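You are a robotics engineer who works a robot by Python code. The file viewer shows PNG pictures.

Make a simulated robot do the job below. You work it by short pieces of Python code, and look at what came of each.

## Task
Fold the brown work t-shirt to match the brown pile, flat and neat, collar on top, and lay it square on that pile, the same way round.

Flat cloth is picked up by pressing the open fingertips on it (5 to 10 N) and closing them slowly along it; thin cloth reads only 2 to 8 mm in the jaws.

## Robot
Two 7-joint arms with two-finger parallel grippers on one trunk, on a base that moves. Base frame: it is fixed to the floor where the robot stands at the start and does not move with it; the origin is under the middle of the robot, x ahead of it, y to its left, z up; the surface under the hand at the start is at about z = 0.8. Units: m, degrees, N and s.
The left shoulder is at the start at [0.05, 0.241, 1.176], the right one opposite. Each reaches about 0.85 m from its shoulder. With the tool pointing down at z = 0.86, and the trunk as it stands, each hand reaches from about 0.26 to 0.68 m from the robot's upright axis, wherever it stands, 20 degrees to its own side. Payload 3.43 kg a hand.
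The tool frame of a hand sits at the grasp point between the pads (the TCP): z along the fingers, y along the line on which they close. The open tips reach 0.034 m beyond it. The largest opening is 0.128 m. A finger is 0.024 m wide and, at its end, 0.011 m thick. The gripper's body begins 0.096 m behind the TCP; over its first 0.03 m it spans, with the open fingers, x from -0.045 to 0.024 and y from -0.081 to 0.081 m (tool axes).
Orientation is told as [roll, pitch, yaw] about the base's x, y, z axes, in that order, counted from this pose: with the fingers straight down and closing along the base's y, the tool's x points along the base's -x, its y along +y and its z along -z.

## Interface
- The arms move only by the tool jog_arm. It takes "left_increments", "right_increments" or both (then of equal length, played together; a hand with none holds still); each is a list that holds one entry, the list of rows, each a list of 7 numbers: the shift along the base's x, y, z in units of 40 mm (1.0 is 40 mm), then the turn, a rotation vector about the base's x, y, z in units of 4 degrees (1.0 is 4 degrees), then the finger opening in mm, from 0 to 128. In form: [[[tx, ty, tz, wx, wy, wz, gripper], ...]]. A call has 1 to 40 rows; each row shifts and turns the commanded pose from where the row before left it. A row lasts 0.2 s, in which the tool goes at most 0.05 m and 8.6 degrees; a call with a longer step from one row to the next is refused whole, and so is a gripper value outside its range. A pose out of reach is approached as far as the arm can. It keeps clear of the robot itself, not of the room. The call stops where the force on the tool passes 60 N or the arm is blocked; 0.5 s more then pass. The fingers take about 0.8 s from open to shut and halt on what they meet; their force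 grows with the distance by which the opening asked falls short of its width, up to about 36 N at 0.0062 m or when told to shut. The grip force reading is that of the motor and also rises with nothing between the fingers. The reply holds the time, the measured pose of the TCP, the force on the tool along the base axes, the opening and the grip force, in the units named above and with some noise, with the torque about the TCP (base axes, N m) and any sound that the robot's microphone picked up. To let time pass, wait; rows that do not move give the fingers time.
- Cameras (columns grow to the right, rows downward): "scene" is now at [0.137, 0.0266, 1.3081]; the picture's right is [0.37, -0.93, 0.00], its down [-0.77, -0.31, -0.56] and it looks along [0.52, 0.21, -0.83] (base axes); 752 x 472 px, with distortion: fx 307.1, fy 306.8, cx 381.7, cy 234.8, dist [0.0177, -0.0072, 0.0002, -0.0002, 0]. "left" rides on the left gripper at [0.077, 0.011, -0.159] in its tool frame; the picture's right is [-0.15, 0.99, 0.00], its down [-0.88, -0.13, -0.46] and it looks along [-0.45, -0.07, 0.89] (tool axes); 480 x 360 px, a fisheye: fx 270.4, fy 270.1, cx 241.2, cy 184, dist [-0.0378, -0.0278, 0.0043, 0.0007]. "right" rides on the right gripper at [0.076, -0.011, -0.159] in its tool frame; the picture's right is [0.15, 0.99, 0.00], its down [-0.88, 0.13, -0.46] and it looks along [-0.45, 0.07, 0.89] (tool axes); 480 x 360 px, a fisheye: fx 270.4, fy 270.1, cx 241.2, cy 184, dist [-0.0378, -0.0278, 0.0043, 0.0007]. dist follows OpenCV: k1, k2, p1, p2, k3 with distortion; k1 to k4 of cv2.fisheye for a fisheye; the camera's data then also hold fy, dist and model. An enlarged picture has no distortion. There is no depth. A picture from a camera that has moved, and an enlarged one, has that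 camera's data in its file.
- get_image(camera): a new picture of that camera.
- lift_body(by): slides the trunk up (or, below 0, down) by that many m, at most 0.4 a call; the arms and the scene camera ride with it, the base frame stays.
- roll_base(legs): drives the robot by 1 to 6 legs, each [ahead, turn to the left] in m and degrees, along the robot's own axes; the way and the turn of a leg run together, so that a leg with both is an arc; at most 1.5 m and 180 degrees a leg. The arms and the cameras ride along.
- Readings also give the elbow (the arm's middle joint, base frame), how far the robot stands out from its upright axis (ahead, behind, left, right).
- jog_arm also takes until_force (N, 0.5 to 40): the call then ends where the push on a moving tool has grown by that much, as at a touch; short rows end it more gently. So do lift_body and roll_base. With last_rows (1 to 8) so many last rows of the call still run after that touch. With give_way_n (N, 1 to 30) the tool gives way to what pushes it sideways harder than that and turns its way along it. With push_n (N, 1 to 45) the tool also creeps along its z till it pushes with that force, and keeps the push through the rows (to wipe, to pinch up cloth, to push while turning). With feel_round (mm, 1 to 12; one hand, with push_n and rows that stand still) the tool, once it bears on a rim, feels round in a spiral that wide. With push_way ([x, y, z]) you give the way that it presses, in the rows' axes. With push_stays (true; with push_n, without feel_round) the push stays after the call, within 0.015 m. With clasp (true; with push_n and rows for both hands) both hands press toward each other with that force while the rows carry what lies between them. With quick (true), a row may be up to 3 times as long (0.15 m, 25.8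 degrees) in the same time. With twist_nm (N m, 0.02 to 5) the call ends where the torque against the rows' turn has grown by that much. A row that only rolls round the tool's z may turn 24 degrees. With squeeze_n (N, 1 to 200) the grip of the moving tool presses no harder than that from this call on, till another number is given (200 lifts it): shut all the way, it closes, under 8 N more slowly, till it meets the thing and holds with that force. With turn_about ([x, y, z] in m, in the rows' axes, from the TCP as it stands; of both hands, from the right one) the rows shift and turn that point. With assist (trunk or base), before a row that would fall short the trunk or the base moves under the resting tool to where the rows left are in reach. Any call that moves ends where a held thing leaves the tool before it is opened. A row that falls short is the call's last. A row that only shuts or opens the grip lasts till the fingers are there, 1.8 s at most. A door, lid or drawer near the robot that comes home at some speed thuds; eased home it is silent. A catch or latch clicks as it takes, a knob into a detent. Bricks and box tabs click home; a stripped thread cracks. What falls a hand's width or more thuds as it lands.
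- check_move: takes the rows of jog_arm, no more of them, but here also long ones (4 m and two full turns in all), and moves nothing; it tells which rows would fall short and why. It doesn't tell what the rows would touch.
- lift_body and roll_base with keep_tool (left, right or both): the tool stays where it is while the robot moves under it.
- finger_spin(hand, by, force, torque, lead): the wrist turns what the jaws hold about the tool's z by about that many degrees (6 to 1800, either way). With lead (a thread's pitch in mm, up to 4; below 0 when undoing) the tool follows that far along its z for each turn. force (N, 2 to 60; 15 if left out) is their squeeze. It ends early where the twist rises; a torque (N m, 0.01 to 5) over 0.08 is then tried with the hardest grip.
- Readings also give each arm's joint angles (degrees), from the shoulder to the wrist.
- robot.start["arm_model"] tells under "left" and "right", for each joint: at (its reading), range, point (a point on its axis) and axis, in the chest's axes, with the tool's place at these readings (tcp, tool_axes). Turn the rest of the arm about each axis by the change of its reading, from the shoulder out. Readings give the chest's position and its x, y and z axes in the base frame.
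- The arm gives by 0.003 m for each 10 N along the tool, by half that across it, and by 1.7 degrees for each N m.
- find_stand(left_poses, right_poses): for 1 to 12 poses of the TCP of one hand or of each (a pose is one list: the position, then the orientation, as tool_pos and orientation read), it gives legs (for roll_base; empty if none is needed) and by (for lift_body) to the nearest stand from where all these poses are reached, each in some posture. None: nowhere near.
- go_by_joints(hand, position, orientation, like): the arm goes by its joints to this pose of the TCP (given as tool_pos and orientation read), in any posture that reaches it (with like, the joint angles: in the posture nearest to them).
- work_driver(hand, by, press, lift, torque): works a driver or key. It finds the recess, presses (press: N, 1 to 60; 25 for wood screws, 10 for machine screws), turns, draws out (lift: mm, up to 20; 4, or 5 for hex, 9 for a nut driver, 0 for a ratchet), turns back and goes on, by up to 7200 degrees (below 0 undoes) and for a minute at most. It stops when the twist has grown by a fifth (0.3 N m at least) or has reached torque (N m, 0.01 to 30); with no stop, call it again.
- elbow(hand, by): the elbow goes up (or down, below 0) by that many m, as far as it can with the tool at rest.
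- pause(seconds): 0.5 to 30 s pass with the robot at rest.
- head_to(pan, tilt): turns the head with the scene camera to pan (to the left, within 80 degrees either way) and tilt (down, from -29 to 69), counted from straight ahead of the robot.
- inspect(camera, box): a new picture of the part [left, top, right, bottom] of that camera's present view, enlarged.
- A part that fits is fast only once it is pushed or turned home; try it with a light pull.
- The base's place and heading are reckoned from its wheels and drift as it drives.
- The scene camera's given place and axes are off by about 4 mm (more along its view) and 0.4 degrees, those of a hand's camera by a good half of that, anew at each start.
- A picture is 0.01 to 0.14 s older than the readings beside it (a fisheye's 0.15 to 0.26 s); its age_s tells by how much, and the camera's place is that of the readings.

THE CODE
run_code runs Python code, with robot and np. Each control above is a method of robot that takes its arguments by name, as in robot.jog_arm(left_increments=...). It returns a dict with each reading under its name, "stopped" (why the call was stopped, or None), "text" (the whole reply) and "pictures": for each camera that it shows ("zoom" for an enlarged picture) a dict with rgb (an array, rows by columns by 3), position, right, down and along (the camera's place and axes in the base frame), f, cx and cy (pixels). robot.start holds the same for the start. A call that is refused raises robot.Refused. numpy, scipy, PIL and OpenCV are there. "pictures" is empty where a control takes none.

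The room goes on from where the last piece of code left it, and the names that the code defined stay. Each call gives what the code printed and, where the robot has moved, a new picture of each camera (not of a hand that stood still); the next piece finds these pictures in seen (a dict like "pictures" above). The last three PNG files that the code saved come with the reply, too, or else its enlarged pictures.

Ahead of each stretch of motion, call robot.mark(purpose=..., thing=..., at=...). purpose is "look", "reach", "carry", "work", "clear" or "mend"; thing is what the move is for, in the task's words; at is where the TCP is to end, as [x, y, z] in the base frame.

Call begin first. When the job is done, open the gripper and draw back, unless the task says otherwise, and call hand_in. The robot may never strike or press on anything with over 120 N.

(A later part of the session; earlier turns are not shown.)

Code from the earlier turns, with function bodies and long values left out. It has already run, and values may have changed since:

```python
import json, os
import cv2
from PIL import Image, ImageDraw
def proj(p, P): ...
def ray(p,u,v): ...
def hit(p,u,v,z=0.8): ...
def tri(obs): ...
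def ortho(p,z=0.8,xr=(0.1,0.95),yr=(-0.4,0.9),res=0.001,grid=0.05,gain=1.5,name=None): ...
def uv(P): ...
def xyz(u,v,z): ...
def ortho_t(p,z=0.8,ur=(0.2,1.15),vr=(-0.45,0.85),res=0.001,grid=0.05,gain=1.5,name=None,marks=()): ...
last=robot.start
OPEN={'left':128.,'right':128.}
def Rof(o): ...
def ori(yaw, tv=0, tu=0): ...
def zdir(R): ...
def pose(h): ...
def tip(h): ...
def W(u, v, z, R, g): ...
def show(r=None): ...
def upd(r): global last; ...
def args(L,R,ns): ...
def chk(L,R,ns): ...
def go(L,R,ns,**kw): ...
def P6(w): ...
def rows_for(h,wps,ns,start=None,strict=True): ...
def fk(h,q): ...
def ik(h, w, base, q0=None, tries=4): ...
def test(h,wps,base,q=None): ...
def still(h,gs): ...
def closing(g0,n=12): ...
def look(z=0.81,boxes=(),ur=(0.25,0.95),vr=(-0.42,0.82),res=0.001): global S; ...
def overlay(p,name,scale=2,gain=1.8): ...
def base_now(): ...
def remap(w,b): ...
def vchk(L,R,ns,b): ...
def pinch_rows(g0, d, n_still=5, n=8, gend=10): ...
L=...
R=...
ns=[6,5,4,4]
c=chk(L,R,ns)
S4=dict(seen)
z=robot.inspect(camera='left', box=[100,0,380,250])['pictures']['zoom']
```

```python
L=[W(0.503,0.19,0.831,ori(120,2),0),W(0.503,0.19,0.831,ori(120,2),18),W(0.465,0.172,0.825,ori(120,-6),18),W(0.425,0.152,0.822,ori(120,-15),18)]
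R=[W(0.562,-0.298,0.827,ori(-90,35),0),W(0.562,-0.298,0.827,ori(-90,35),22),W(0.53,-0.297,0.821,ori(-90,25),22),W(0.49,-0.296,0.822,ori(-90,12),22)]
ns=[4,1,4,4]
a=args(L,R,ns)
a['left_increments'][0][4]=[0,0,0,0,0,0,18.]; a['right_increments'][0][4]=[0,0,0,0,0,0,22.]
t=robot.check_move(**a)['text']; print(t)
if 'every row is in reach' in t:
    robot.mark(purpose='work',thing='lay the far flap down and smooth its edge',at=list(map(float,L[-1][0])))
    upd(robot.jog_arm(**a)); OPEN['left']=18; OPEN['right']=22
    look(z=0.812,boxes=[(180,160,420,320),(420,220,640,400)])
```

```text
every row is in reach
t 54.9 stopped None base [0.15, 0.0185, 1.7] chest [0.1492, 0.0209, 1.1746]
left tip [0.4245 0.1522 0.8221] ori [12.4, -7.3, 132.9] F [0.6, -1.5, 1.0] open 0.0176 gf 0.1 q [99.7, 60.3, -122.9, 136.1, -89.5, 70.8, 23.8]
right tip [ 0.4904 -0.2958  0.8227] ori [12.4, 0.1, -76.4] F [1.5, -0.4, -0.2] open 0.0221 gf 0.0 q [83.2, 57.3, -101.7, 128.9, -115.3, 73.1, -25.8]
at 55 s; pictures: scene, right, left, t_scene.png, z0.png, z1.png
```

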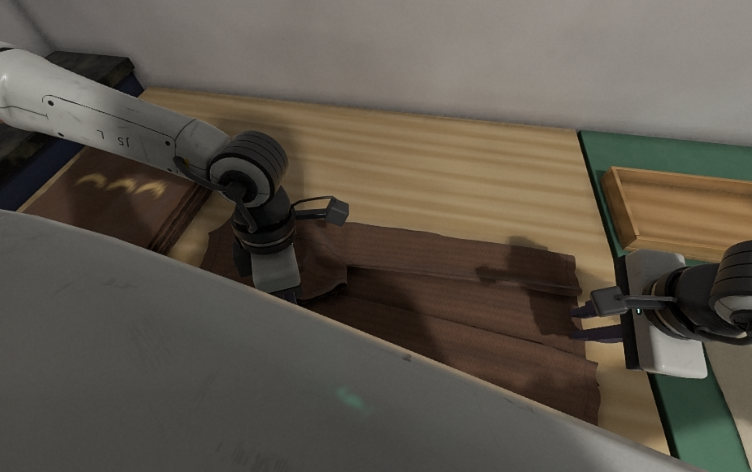

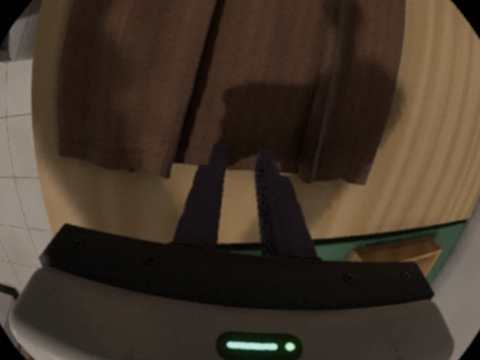

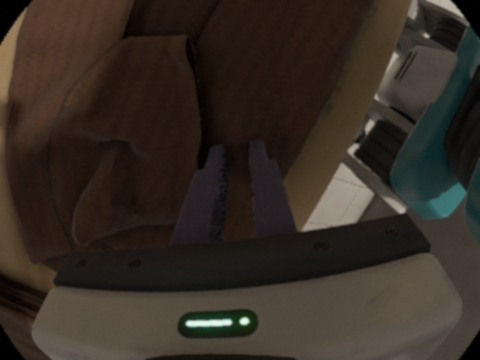

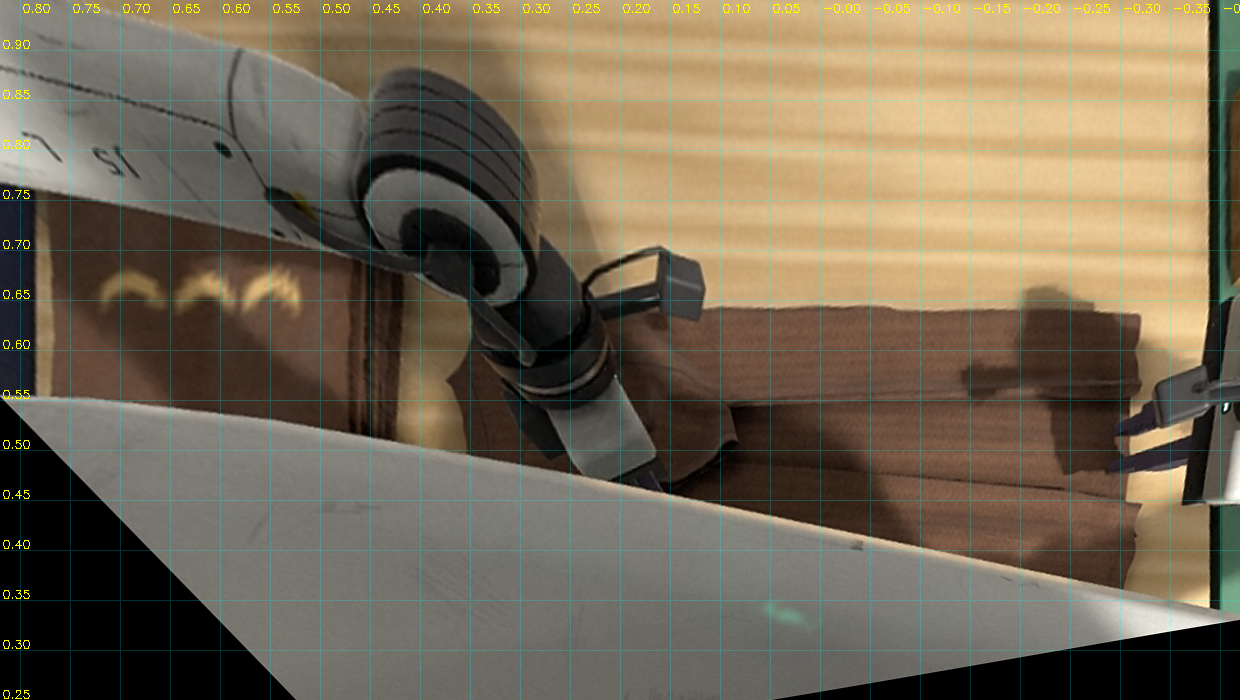

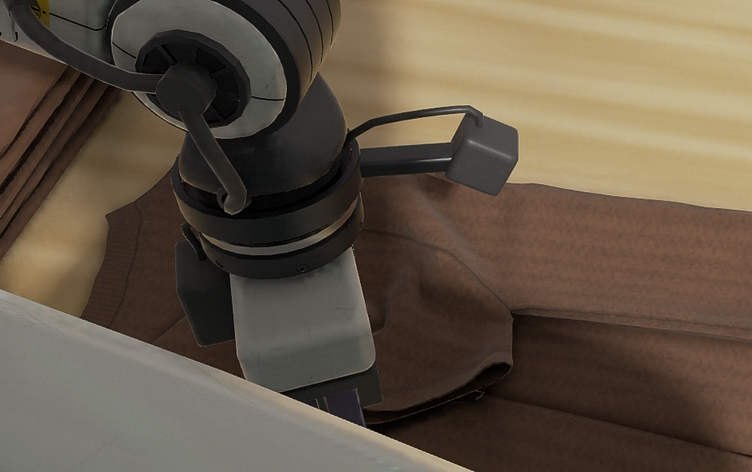

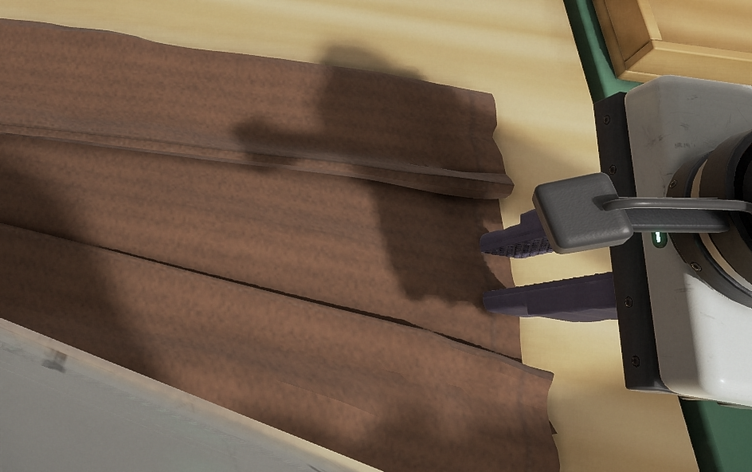

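```python
S5=dict(seen)
ortho_t(S5['right'],z=0.812,ur=(0.3,0.70),vr=(-0.40,-0.08),res=0.0005,grid=0.02,name='t_right.png',gain=2)
z=robot.inspect(camera='left', box=[0,0,300,290])['pictures']['zoom']; Image.fromarray(z['rgb']).save('a.png')
z=robot.inspect(camera='right', box=[40,20,420,220])['pictures']['zoom']; Image.fromarray(z['rgb']).save('b.png')
n=base_now()
for px in [(400,170),(430,217),(395,160)]:
    d=ray(S5['left'],*px); print(uv(S5['left']['position']),uv(d))
```

```text
[0.5004 0.0796 1.0026] [-0.812   0.1045 -0.5742]
[0.5004 0.0796 1.0026] [-0.8997  0.1719 -0.4013]
[0.5004 0.0796 1.0026] [-0.7929  0.0847 -0.6034]
at 55 s; pictures: t_right.png, a.png, b.png
```

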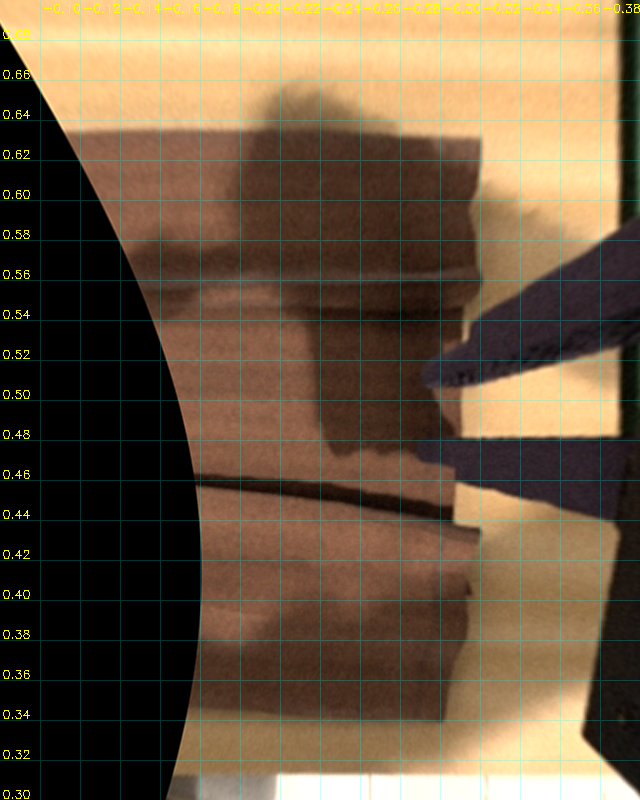

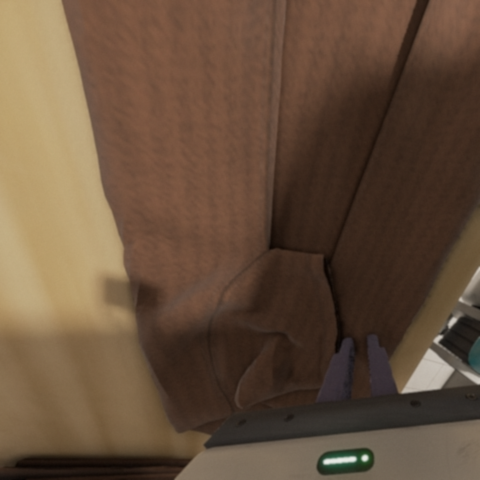

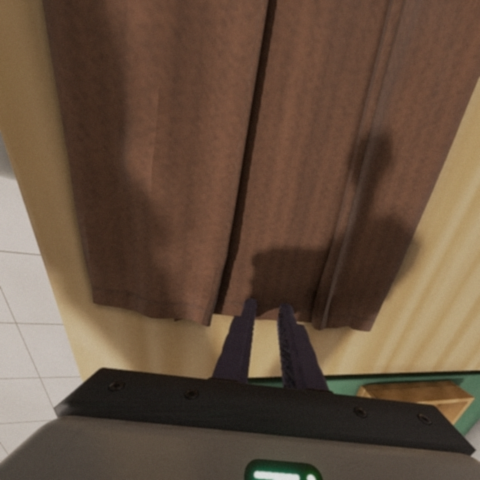

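```python
ZW=robot.inspect(camera='left', box=[290,0,480,300])['pictures']['zoom']
im=ZW['rgb'].copy()
print(sorted(os.listdir('pics')))
p=S5['left']; n=base_now()
def rf(x,y,z):
    c,s=np.cos(np.radians(n[2])),np.sin(np.radians(n[2])); return xyz(n[0]+c*x-s*y,n[1]+s*x+c*y,z)
for x,col in [(0.1,(255,0,0)),(0.0,(0,255,0)),(-0.1,(0,128,255))]:
    for y in np.linspace(-0.2,0.2,9):
        U,V=proj(ZW,rf(x,y,0.8)); cv2.circle(im,(int(U),int(V)),5 if abs(y)<1e-6 else 2,col,-1)
Image.fromarray(cv2.resize(im,None,fx=1.6,fy=1.6)).save('a.png')
```

```text
['000_left.json', '000_left.png', '000_right.json', '000_right.png', '000_scene.json', '000_scene.png', '001_left.json', '001_left.png', '001_right.json', '001_right.png', '001_scene.json', '001_scene.png', '002_zoom.json', '002_zoom.png', '003_zoom.json', '003_zoom.png', '004_zoom.json', '004_zoom.png', '005_zoom.json', '005_zoom.png', '006_zoom.json', '006_zoom.png', '007_zoom.json', '007_zoom.png', '009_left.json', '009_left.png', '009_right.json', '009_right.png', '009_scene.json', '009_scene.png', '012_left.json', '012_left.png', '012_right.json', '012_right.png', '012_scene.json', '012_scene.png', '013_zoom.json', '013_zoom.png', '015_left.json', '015_left.png', '015_right.json', '015_right.png', '015_scene.json', '015_scene.png', '018_left.json', '018_left.png', '018_right.json', '018_right.png', '018_scene.json', '018_scene.png', '020_left.json', '020_left.png', '020_right.json', '020_right.png', '020_scene.json', '020_scene.png', '022_zoom.json', '022_zoom.png', '023_zoom.json', '023_zoom.png', '024_left.json', '024_left.png', '024_right.json', '024_right.png', '024_scene.json', '024_scene.png', '026_scene.json', '026_scene.png', '027_left.json', '027_left.png', '027_right.json', '027_right.png', '027_scene.json', '027_scene.png',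 '030_scene.json', '030_scene.png', '031_left.json', '031_left.png', '031_right.json', '031_right.png', '031_scene.json', '031_scene.png', '032_zoom.json', '032_zoom.png', '033_zoom.json', '033_zoom.png', '036_scene.json', '036_scene.png', '037_zoom.json', '037_zoom.png', '038_zoom.json', '038_zoom.png', '039_left.json', '039_left.png', '039_right.json', '039_right.png', '039_scene.json', '039_scene.png', '041_scene.json', '041_scene.png', '042_zoom.json', '042_zoom.png', '043_zoom.json', '043_zoom.png', '044_left.json', '044_left.png', '044_right.json', '044_right.png', '044_scene.json', '044_scene.png', '047_scene.json', '047_scene.png', '048_zoom.json', '048_zoom.png', '049_zoom.json', '049_zoom.png', '050_left.json', '050_left.png', '050_right.json', '050_right.png', '050_scene.json', '050_scene.png', '051_zoom.json', '051_zoom.png', '052_zoom.json', '052_zoom.png', '058_left.json', '058_left.png', '058_right.json', '058_right.png', '058_scene.json', '058_scene.png', '059_zoom.json', '059_zoom.png', '060_zoom.json', '060_zoom.png', '065_scene.json', '065_scene.png', '066_left.json', '066_left.png', '066_right.json', '066_right.png', '066_scene.json', '066_scene.png', '067_zoom.json', '067_zoom.png', '070_zoom.json', '070_zoom.png', '071_zoom.json', '071_zoom.png', '072_left.json', '072_left.png', '072_right.json', '072_right.png', '072_scene.json', '072_scene.png', '075_scene.json', '075_scene.png', '076_zoom.json', '076_zoom.png', '077_zoom.json', '077_zoom.png', '078_left.json', '078_left.png', '078_right.json', '078_right.png', '078_scene.json', '078_scene.png', '079_zoom.json', '079_zoom.png', '082_scene.json', '082_scene.png', '083_zoom.json', '083_zoom.png', '084_zoom.json', '084_zoom.png', '085_left.json', '085_left.png', '085_right.json', '085_right.png', '085_scene.json',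 '085_scene.png', '086_zoom.json', '086_zoom.png', '087_zoom.json', '087_zoom.png', '088_zoom.json', '088_zoom.png']
at 55 s; pictures: a.png
```

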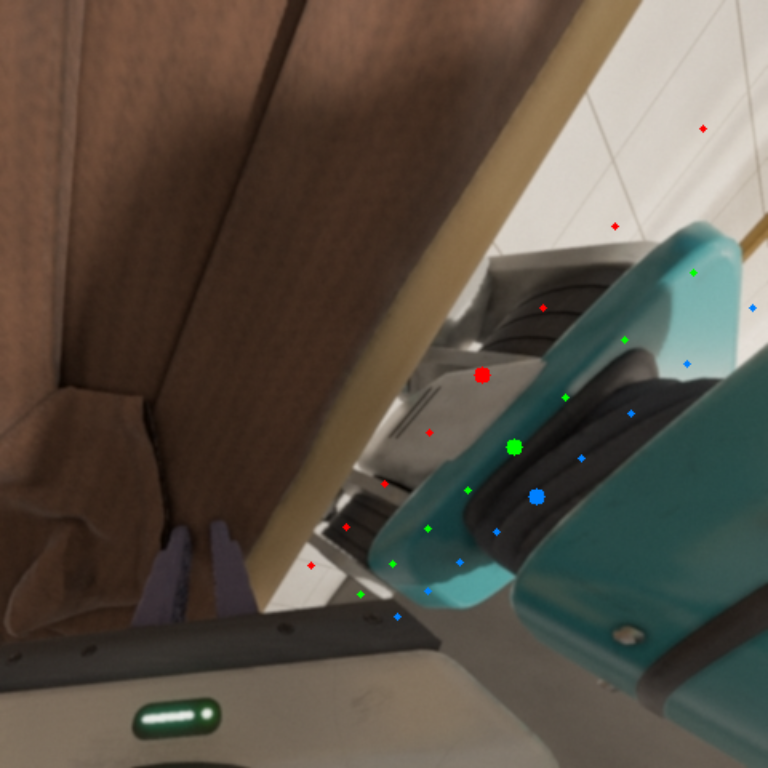

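```python
cz=last['chest position'][2]
bA=(0.073,0.018,-38,cz); bB=(0.073,0.018,8,cz)
def Lw(v,z,t,g=20,u=0.597): return W(u,v,z,ori(180,0,t),g)
def Rw(v,z,t,g=20,u=0.385): return W(u,v,z,ori(-180,0,t),g)
L=[Lw(-0.295,0.87,0),Lw(-0.295,0.8,0),Lw(-0.268,0.8,0),Lw(-0.178,0.95,-5),Lw(-0.092,1.055,-18),Lw(0.01,1.095,-35)]
R=[Rw(-0.29,0.87,0),Rw(-0.29,0.8,0),Rw(-0.263,0.8,0),Rw(-0.175,0.95,15),Rw(-0.09,1.055,22),Rw(0.01,1.095,30)]
print(vchk(L,R,[5,1,1,3,3,3],bA))
ql=test('left',L,bA); qr=test('right',R,bA)
L=[Lw(0.2,1.05,-35),Lw(0.01,1.095,-35),Lw(0.10,1.06,-30),Lw(0.19,0.96,-25),Lw(0.28,0.85,-20),Lw(0.35,0.83,-5)]
R=[Rw(-0.1,1.05,20),Rw(0.01,1.095,30),Rw(0.10,1.06,15),Rw(0.19,0.96,10),Rw(0.28,0.85,12),Rw(0.35,0.83,28)]
print(vchk(L,R,[5,3,2,2,2,2],bB))
ql=test('left',L[1:],bB,ql); qr=test('right',R[1:],bB,qr)
```

```text
every row is in reach
left [ 0.597 -0.295  0.87 ] err 0.0 [  93.    4. -109.   44.  -74.   80.   76.] elbow [ 0.51 -0.01  1.19]
left [ 0.597 -0.295  0.8  ] err 0.0 [  86.    1. -110.   39.  -76.   74.   74.] elbow [ 0.5  -0.02  1.15]
left [ 0.597 -0.268  0.8  ] err 0.0 [  88.    9. -112.   51.  -77.   72.   79.] elbow [0.52 0.01 1.16]
left [ 0.597 -0.178  0.95 ] err 0.0 [ 106.   34. -106.   86.  -76.   79.   87.] elbow [0.56 0.14 1.24]
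left [ 0.597 -0.092  1.055] err 0.0 [117.  59. -99. 104. -71.  83.  83.] elbow [0.54 0.28 1.25]
left [0.597 0.01  1.095] err 0.0 [122.  88. -94. 114. -64.  82.  68.] elbow [0.47 0.41 1.19]
right [ 0.385 -0.29   0.87 ] err 0.0 [ 86.  22. -92.  98. -94.  87.  38.] elbow [ 0.14 -0.46  1.16]
right [ 0.385 -0.29   0.8  ] err 0.0 [  80.   21.  -96.   95. -100.   81.   37.] elbow [ 0.14 -0.45  1.12]
right [ 0.385 -0.263  0.8  ] err 0.0 [  80.   18.  -97.   96. -101.   81.   42.] elbow [ 0.15 -0.44  1.12]
right [ 0.385 -0.175  0.95 ] err 0.0 [ 88.  16. -81. 100. -80.  88.  46.] elbow [ 0.16 -0.44  1.17]
right [ 0.385 -0.09   1.055] err 0.0 [ 96.   7. -72.  95. -69.  90.  55.] elbow [ 0.2  -0.41  1.21]
right [0.385 0.01  1.095] err 0.0 [101.  -3. -72.  91. -64.  81.  61.] elbow [ 0.22 -0.36  1.24]
every row is in reach
left [0.597 0.01  1.095] err 0.0 [105.  13. -88.  65. -54.  76.  44.] elbow [0.37 0.36 1.26]
left [0.597 0.1   1.06 ] err 0.0 [104.  23. -91.  70. -56.  80.  39.] elbow [0.36 0.41 1.24]
left [0.597 0.19  0.96 ] err 0.0 [ 97.  33. -96.  74. -62.  76.  30.] elbow [0.33 0.45 1.21]
left [0.597 0.28  0.85 ] err 0.0 [  88.   38. -101.   69.  -68.   71.   18.] elbow [0.32 0.47 1.16]
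left [0.597 0.35  0.83 ] err 0.0 [  91.   37. -107.   69.  -78.   73.   22.] elbow [0.32 0.47 1.17]
right [0.385 0.01  1.095] err 0.0 [102.  50. -67. 131. -65.  78.  95.] elbow [ 0.39 -0.41  1.23]
right [0.385 0.1   1.06 ] err 0.0 [108.  20. -79. 114. -71.  84. 106.] elbow [ 0.45 -0.26  1.27]
right [0.385 0.19  0.96 ] err 0.0 [101.  -0. -91.  99. -82.  78. 107.] elbow [ 0.45 -0.15  1.23]
right [0.385 0.28  0.85 ] err 0.0 [  89.  -16. -101.   79.  -92.   68.  104.] elbow [ 0.43 -0.07  1.17]
right [0.385 0.35  0.83 ] err 0.0 [  82.  -16. -102.   76. -102.   51.  105.] elbow [ 0.43 -0.07  1.13]
at 55 s; pictures: scene
```

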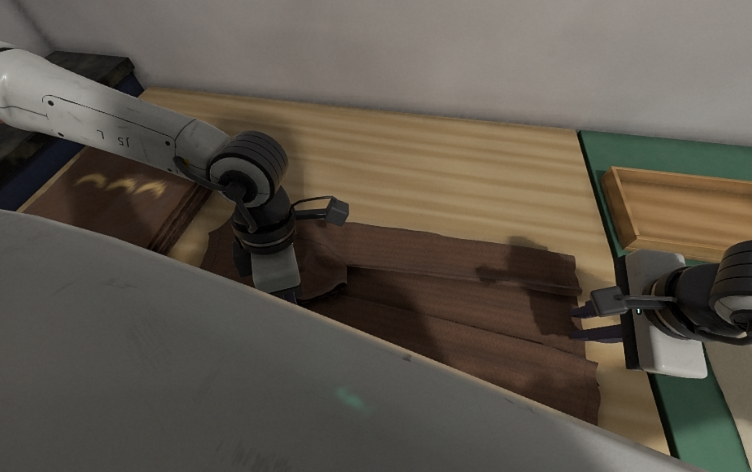

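```python
Lh=Lw(-0.297,0.87,0,56); Rh=Rw(-0.29,0.87,0,56)
Lm=remap(Lh,bA); Rm=remap(Rh,bA)
L=[W(0.45,0.135,0.865,ori(130,-8),28),Lm]; R=[W(0.50,-0.28,0.855,ori(-100,6),30),Rm]
ns=[3,11]
c=chk(L,R,ns)
if 'every row is in reach' in c['text']:
    robot.mark(purpose='reach',thing='hem corners of the brown t-shirt',at=list(map(float,Lh[0])))
    go(L,R,ns)
    upd(robot.roll_base(legs=[[-0.085,-26]])); print(base_now())
    look(z=0.812)
```

```text
every row is in reach
t 59.0 stopped None base [0.15, 0.0185, 1.7] chest [0.1493, 0.0209, 1.1742]
left tip [ 0.7602 -0.0707  0.8702] ori [0.4, -0.1, -140.3] F [1.0, -2.6, 1.9] open 0.0567 gf 0.1 q [94.0, 3.0, -110.4, 42.6, -72.0, 79.2, 75.2]
right tip [ 0.5657 -0.1579  0.869 ] ori [-0.2, 0.0, -140.1] F [0.6, -0.1, -0.2] open 0.0569 gf 0.1 q [86.7, 22.1, -92.3, 97.8, -93.3, 86.7, 37.6]
t 61.0 stopped None base [0.0636, 0.0395, -25.1] chest [0.065, 0.0385, 1.1759]
left tip [ 0.5932 -0.3004  0.8704] ori [0.4, -0.1, -166.9] F [-0.2, -2.8, -1.2] open 0.0567 gf 0.1 q [93.8, 2.9, -110.5, 42.5, -72.0, 79.0, 75.2]
right tip [ 0.3806 -0.2911  0.8696] ori [-0.3, 0.1, -166.6] F [-0.4, 0.7, 0.2] open 0.0569 gf 0.0 q [87.3, 22.1, -93.2, 97.8, -92.9, 85.9, 37.6]
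(np.float64(0.07114563080144223), np.float64(0.023313284150133673), np.float64(-38.800000000000004), 1.1759)
at 61 s; pictures: scene, right, left, t_scene.png
```

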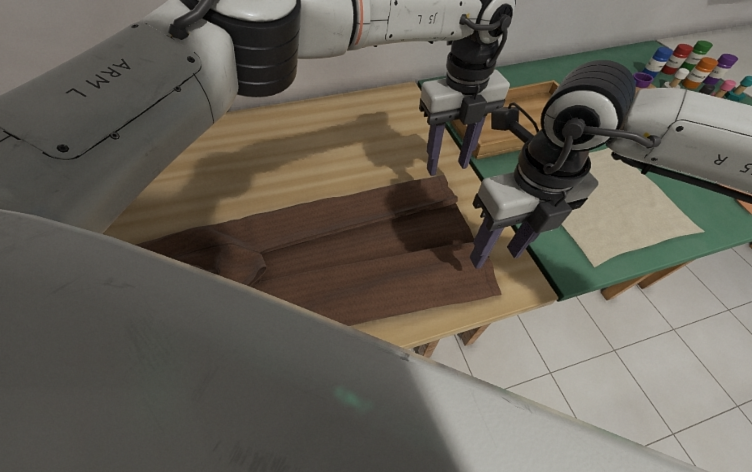

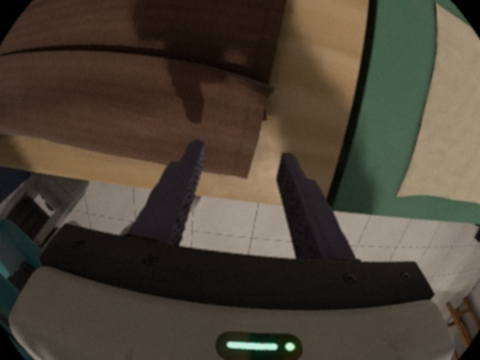

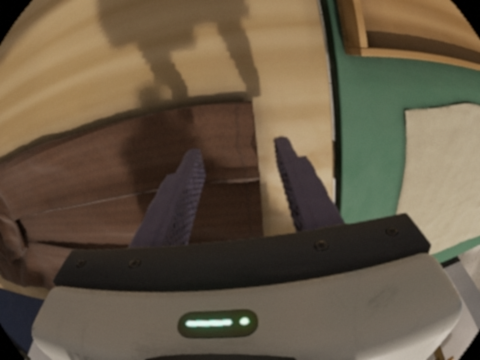

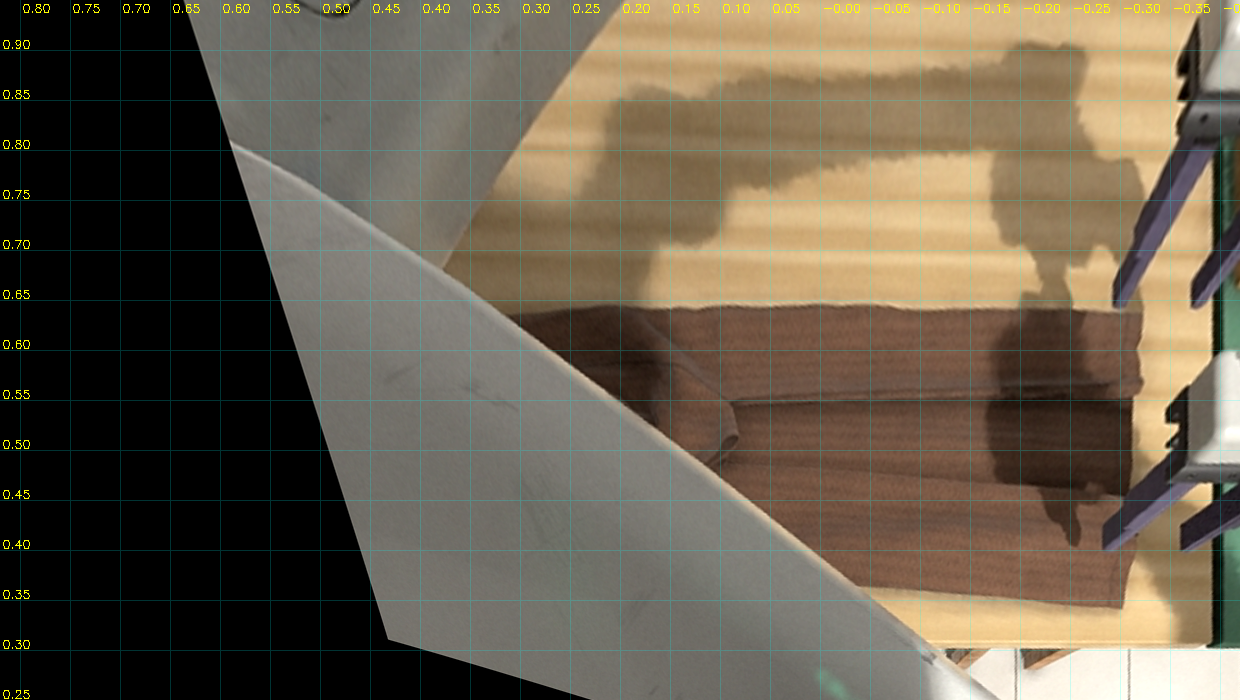

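```python
S6=dict(seen)
ortho_t(S6['right'],z=0.81,ur=(0.28,0.52),vr=(-0.40,-0.15),res=0.0004,grid=0.02,name='t_right.png',gain=1.8,marks=[(0.385,-0.318),(0.385,-0.262)])
ortho_t(S6['left'],z=0.81,ur=(0.47,0.71),vr=(-0.40,-0.15),res=0.0004,grid=0.02,name='t_left.png',gain=1.8,marks=[(0.597,-0.325),(0.597,-0.269)])
print(uv(tri([(S6['left'],252,98),(S6['scene'],444,175)])[0]),uv(tri([(S6['right'],247,177),(S6['scene'],501,294)])[0]),uv(tri([(S6['right'],271,88),(S5['right'],168,178)])[0]))
```

```text
[ 0.6304 -0.3178  0.8178] [ 0.341  -0.3021  0.813 ] [ 0.4356 -0.3087  0.8349]
at 61 s; pictures: t_right.png, t_left.png
```

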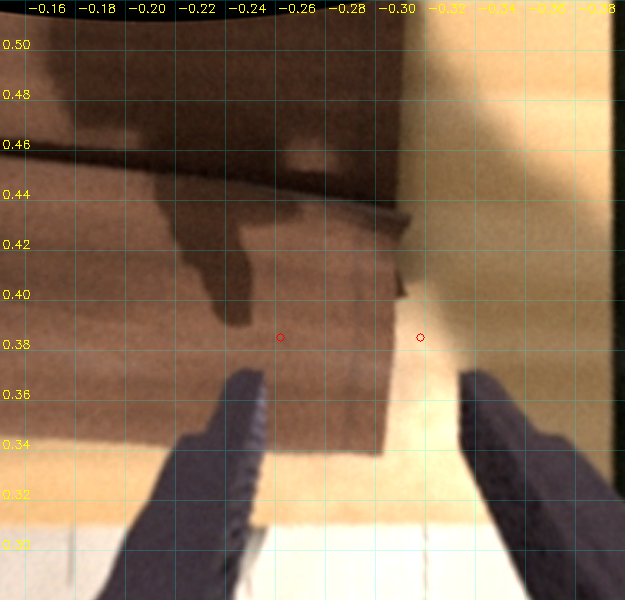

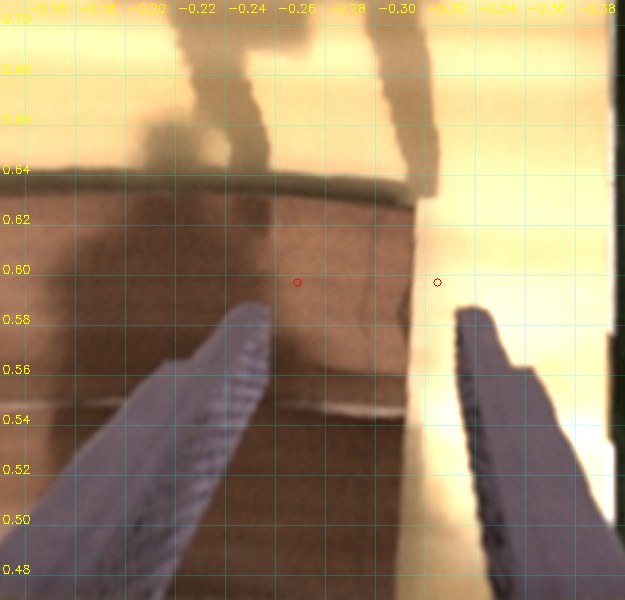

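```python
L=[Lw(-0.294,0.806,0,56)]; R=[Rw(-0.288,0.806,0,56,u=0.381)]
robot.mark(purpose='reach',thing='hem corners of the brown t-shirt',at=list(map(float,L[0][0])))
go(L,R,[5])
robot.mark(purpose='work',thing='pinch the hem of the brown t-shirt',at=list(map(float,Lw(-0.27,0.803,0)[0])))
upd(robot.jog_arm(left_increments=pinch_rows(56,(0,1),6,8,16),right_increments=pinch_rows(56,(0,1),6,8,16),push_n=8)); OPEN['left']=OPEN['right']=0
a=robot.inspect(camera='left', box=[150,50,330,205]); b=robot.inspect(camera='right', box=[150,50,330,205])
```

```text
t 62.6 stopped None base [0.0634, 0.0396, -25.1] chest [0.065, 0.0387, 1.1759]
left tip [ 0.5969 -0.2942  0.8064] ori [-0.2, -0.1, -166.4] F [0.1, -0.4, 0.8] open 0.0567 gf 0.1 q [87.1, 1.4, -112.0, 38.0, -74.0, 74.5, 73.5]
right tip [ 0.3813 -0.2875  0.8063] ori [0.0, -0.1, -166.2] F [-0.2, -0.4, 0.3] open 0.0569 gf 0.1 q [81.4, 20.4, -97.3, 95.0, -99.1, 80.6, 37.2]
t 66.3 stopped None base [0.0634, 0.0395, -25.1] chest [0.064, 0.0387, 1.176]
left tip [ 0.5968 -0.2701  0.8039] ori [0.2, 0.2, -166.4] F [-0.2, -3.4, 7.1] open 0.0067 gf 11.8 q [89.0, 8.3, -113.0, 50.3, -75.6, 71.5, 78.3]
right tip [ 0.3815 -0.2635  0.8032] ori [0.1, 0.4, -166.3] F [0.2, -1.6, 7.9] open 0.0067 gf 6.1 q [80.6, 18.0, -97.5, 96.2, -100.4, 80.6, 41.1]
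at 66 s; pictures: scene, right, left, 099_zoom.png, 100_zoom.png
```

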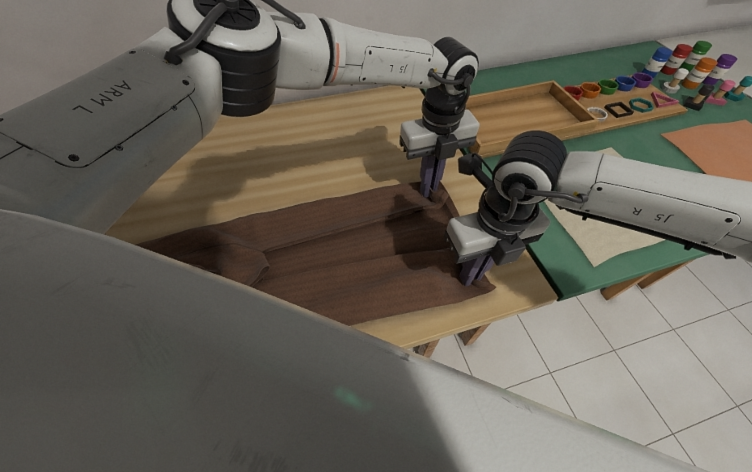

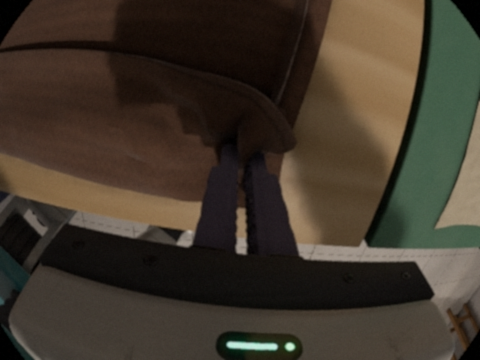

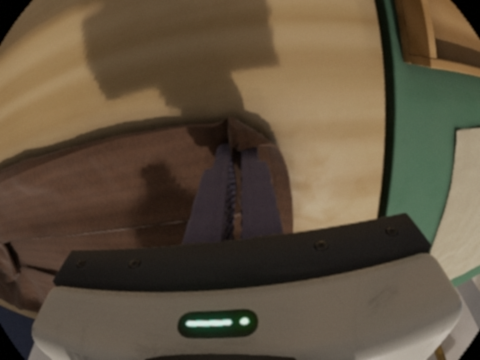

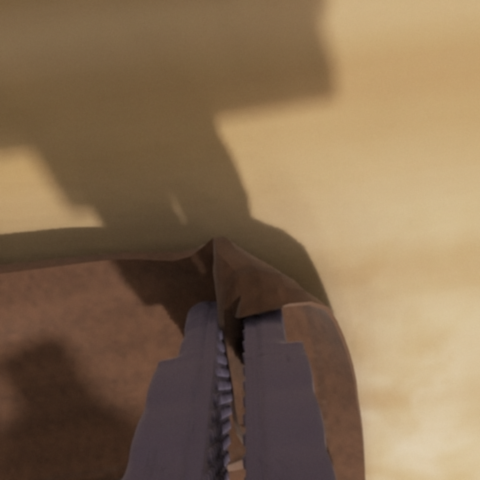

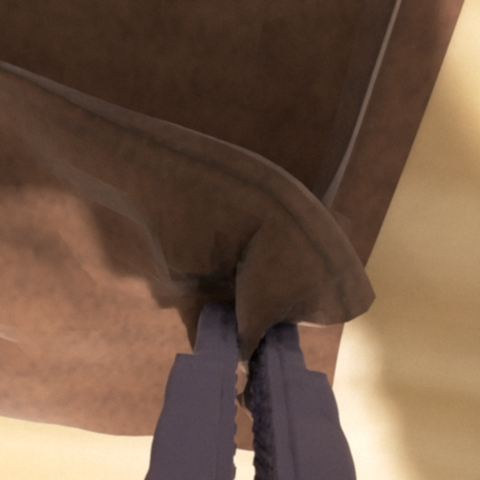

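```python
L=[Lw(-0.238,0.872,0,0)]; R=[Rw(-0.232,0.872,6,0,u=0.381)]
robot.mark(purpose='work',thing='fold the brown t-shirt in half, hem to shoulders',at=list(map(float,L[0][0])))
go(L,R,[5])
a=robot.inspect(camera='left', box=[110,40,370,235]); b=robot.inspect(camera='right', box=[110,20,370,215]); c=robot.inspect(camera='scene', box=[370,140,550,320])
```

```text
t 67.8 stopped None base [0.0634, 0.0395, -25.1] chest [0.0652, 0.0387, 1.1759]
left tip [ 0.5967 -0.2359  0.8678] ori [-0.1, -0.3, -166.3] F [-1.4, -0.2, -0.2] open 0.005 gf 35.5 q [97.4, 17.3, -111.8, 65.0, -74.6, 75.8, 82.9]
right tip [ 0.3801 -0.2302  0.8681] ori [-6.1, -0.4, -166.5] F [1.2, -0.4, 0.0] open 0.0063 gf 4.1 q [84.4, 18.3, -90.6, 98.9, -90.8, 84.7, 42.0]
at 68 s; pictures: scene, right, left, 103_zoom.png, 104_zoom.png, 105_zoom.png
```

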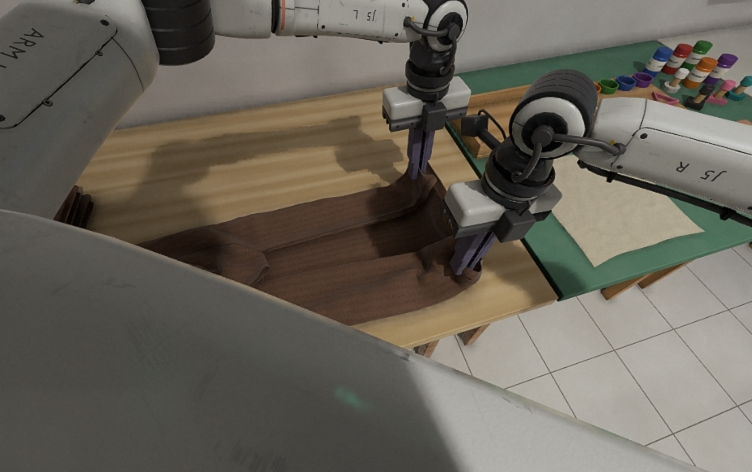

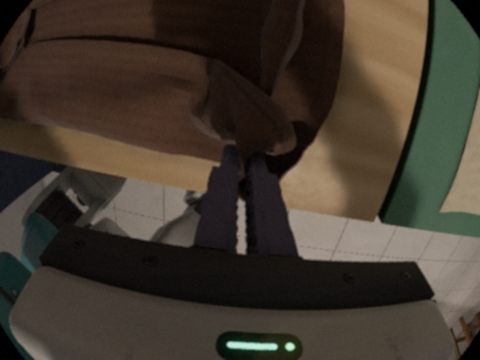

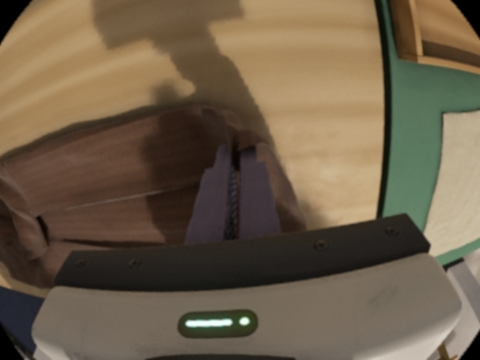

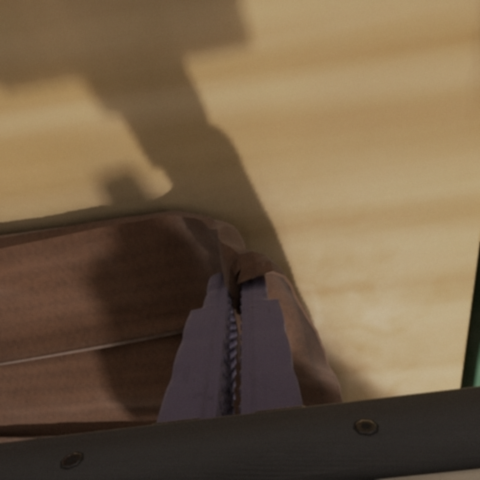

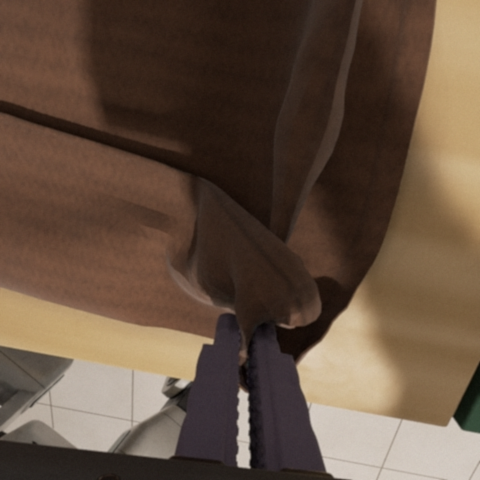

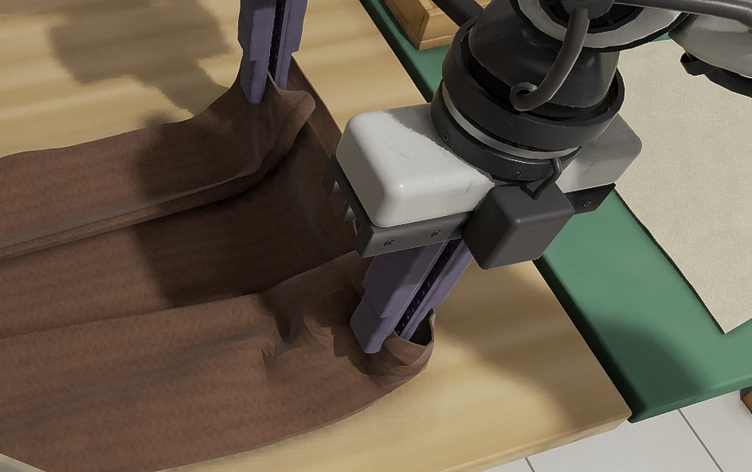

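```python
uL,uR=0.602,0.386
L=[Lw(-0.178,0.95,-5,0,u=0.598),Lw(-0.092,1.05,-18,0,u=0.60),Lw(0.01,1.09,-35,0,u=uL)]
R=[Rw(-0.173,0.95,15,0,u=0.382),Rw(-0.087,1.05,22,0,u=0.384),Rw(0.013,1.09,30,0,u=uR)]
ns=[4,5,5]
c=chk(L,R,ns)
if 'every row is in reach' in c['text']:
    robot.mark(purpose='work',thing='fold the brown t-shirt in half, hem to shoulders',at=list(map(float,L[-1][0])))
    go(L,R,ns)
```

```text
every row is in reach
t 71.3 stopped None base [0.0634, 0.0395, -25.1] chest [0.065, 0.0386, 1.1756]
left tip [0.6027 0.0096 1.0894] ori [35.1, 0.0, -166.4] F [-0.2, -3.5, -0.1] open 0.0046 gf 36.1 q [123.6, 88.9, -97.6, 113.7, -64.5, 80.9, 67.5]
right tip [0.3862 0.0129 1.0902] ori [-30.0, 0.1, -166.0] F [-0.5, -0.7, 0.1] open 0.004 gf 35.9 q [97.3, -4.4, -69.7, 90.8, -67.0, 83.3, 60.6]
at 72 s; pictures: scene, right, left
```

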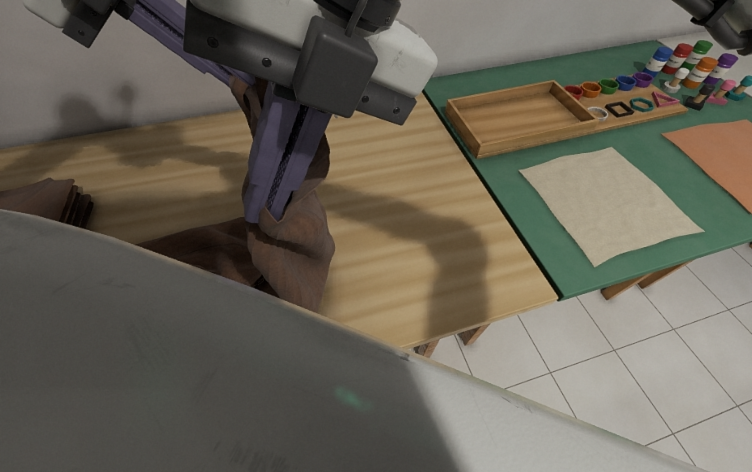

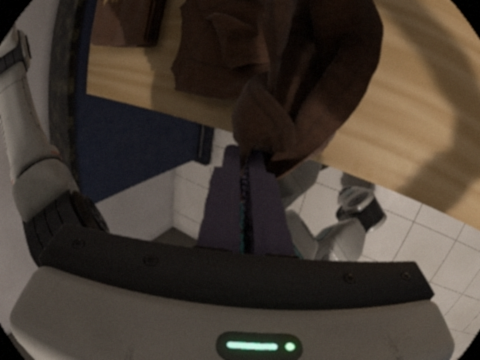

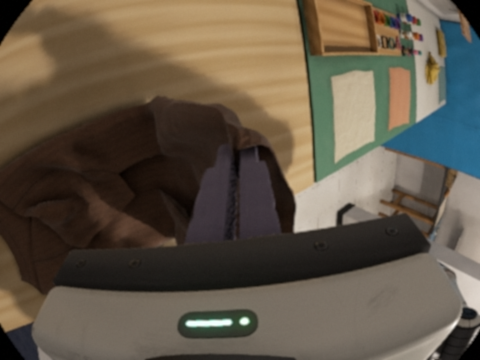

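```python
a=robot.inspect(camera='left', box=[0,60,330,300]); b=robot.inspect(camera='right', box=[150,0,400,200]); c=robot.inspect(camera='scene', box=[130,50,430,330])
```

```text
at 72 s; pictures: 110_zoom.png, 111_zoom.png, 112_zoom.png
```

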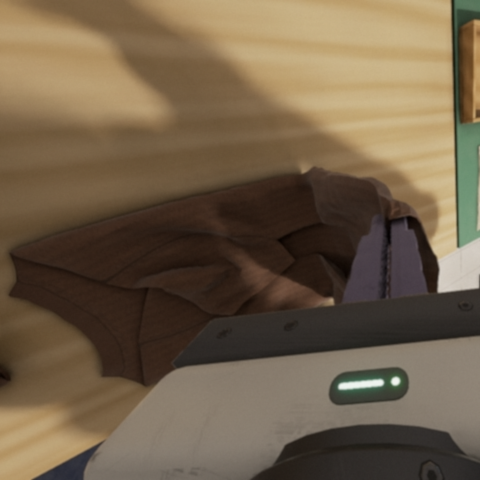

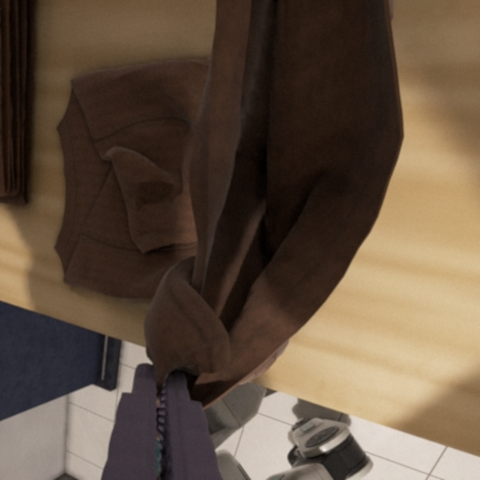

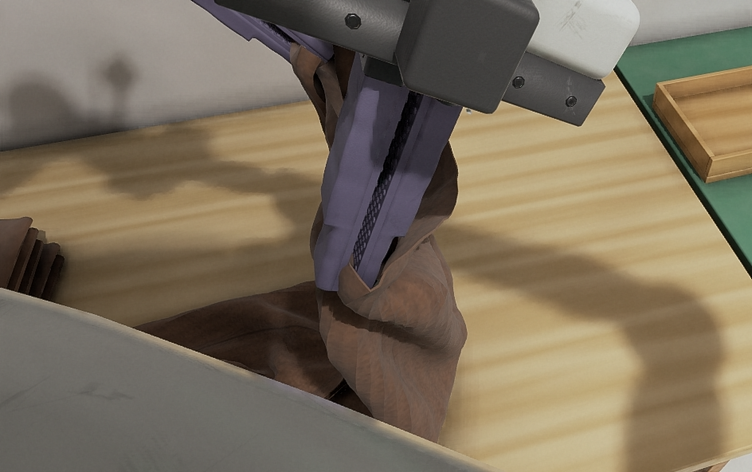

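```python
robot.mark(purpose='work',thing='fold the brown t-shirt in half, hem to shoulders',at=list(map(float,last['left_tool_pos'])))
r=upd(robot.roll_base(legs=[[0,46.5]],keep_tool='both')); print(base_now()); print(r['text'][:300])
look(z=0.812)
```

```text
t 79.6 stopped None base [0.0637, 0.0389, 21.9] chest [0.065, 0.0387, 1.175]
left tip [0.6028 0.0152 1.0892] ori [34.7, 0.2, -165.7] F [1.7, -1.6, -0.4] open 0.0046 gf 35.6 q [107.7, 12.0, -94.3, 62.9, -48.8, 73.5, 41.2]
right tip [0.3866 0.0162 1.0903] ori [-29.7, 0.0, -165.2] F [-0.3, -0.4, -0.7] open 0.004 gf 36.0 q [96.8, 48.5, -62.5, 130.7, -66.8, 81.3, 95.3]
(np.float64(0.07110068282580263), np.float64(0.02270667086352852), np.float64(8.199999999999998), 1.175)
time: 79.6
left_tool_pos: [0.5772, 0.1763, 1.1172]
left_orientation: [34.7, 0.2, -165.7]
left_ft_force: [1.7, -1.6, -0.4]
left_ft_torque: [0.21, 0.16, 0.02]
left_opening: 0.0046
left_grasp_force: 35.6
left_joint angles: [107.7, 12.0, -94.3, 62.9, -48.8, 73.5, 41.2]
left_elbow: [0.274, 0.434, 1.267]
at 80 s; pictures: scene, right, left, t_scene.png
```

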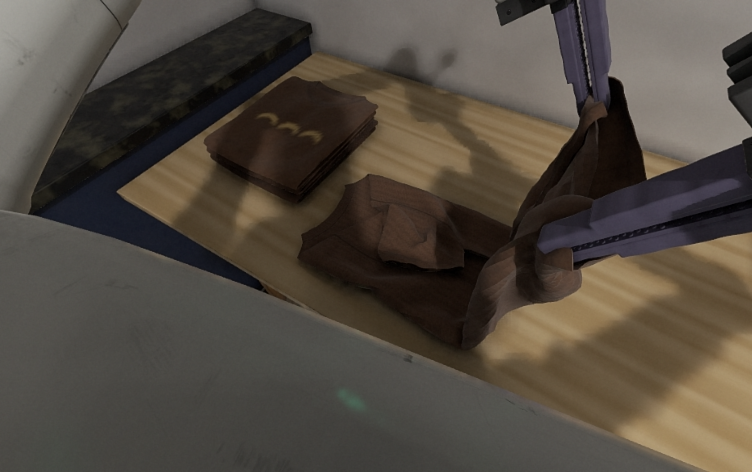

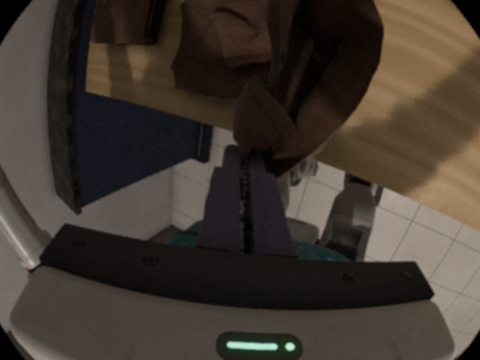

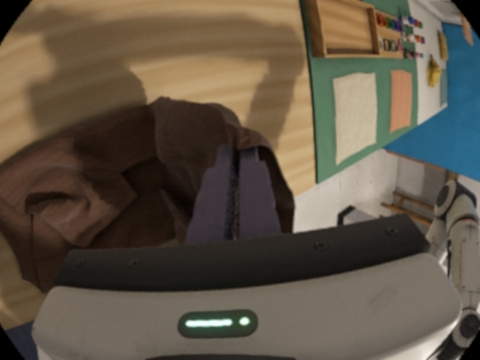

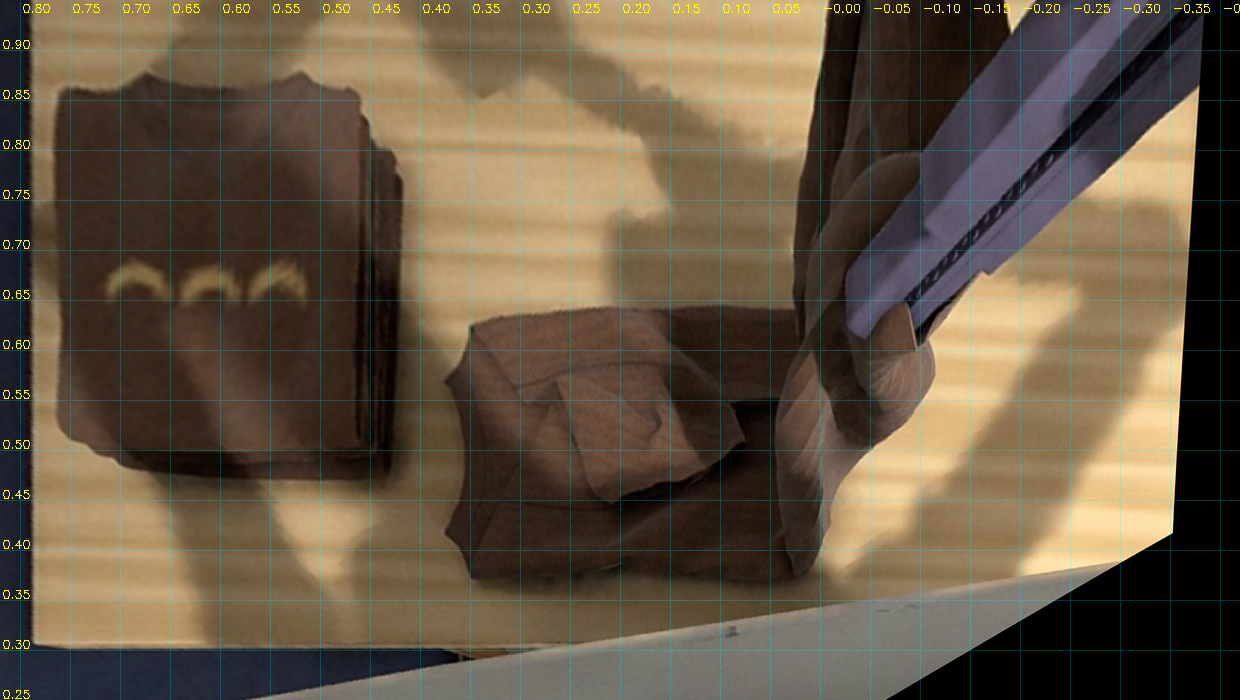

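```python
uL,uR=0.607,0.39
L=[Lw(0.105,1.05,-30,0,u=0.605),Lw(0.205,0.94,-25,0,u=uL)]
R=[Rw(0.108,1.05,15,0,u=0.388),Rw(0.208,0.94,10,0,u=uR)]
ns=[4,6]
c=chk(L,R,ns)
if 'every row is in reach' in c['text']:
    robot.mark(purpose='work',thing='fold the brown t-shirt in half, hem to shoulders',at=list(map(float,L[-1][0])))
    go(L,R,ns); look(z=0.815,boxes=[(270,130,540,370)])
```

```text
every row is in reach
t 82.5 stopped None base [0.0637, 0.0389, 21.9] chest [0.0651, 0.0387, 1.175]
left tip [0.6067 0.2054 0.9398] ori [24.8, 0.0, -166.5] F [2.4, -3.0, 1.0] open 0.0046 gf 35.3 q [97.4, 30.7, -101.2, 69.7, -59.1, 73.8, 25.2]
right tip [0.3903 0.2082 0.9399] ori [-10.1, 0.1, -166.1] F [-0.9, -0.6, -0.1] open 0.004 gf 35.3 q [95.4, -2.1, -89.3, 96.1, -87.6, 80.3, 106.8]
at 83 s; pictures: scene, right, left, t_scene.png, z0.png
```

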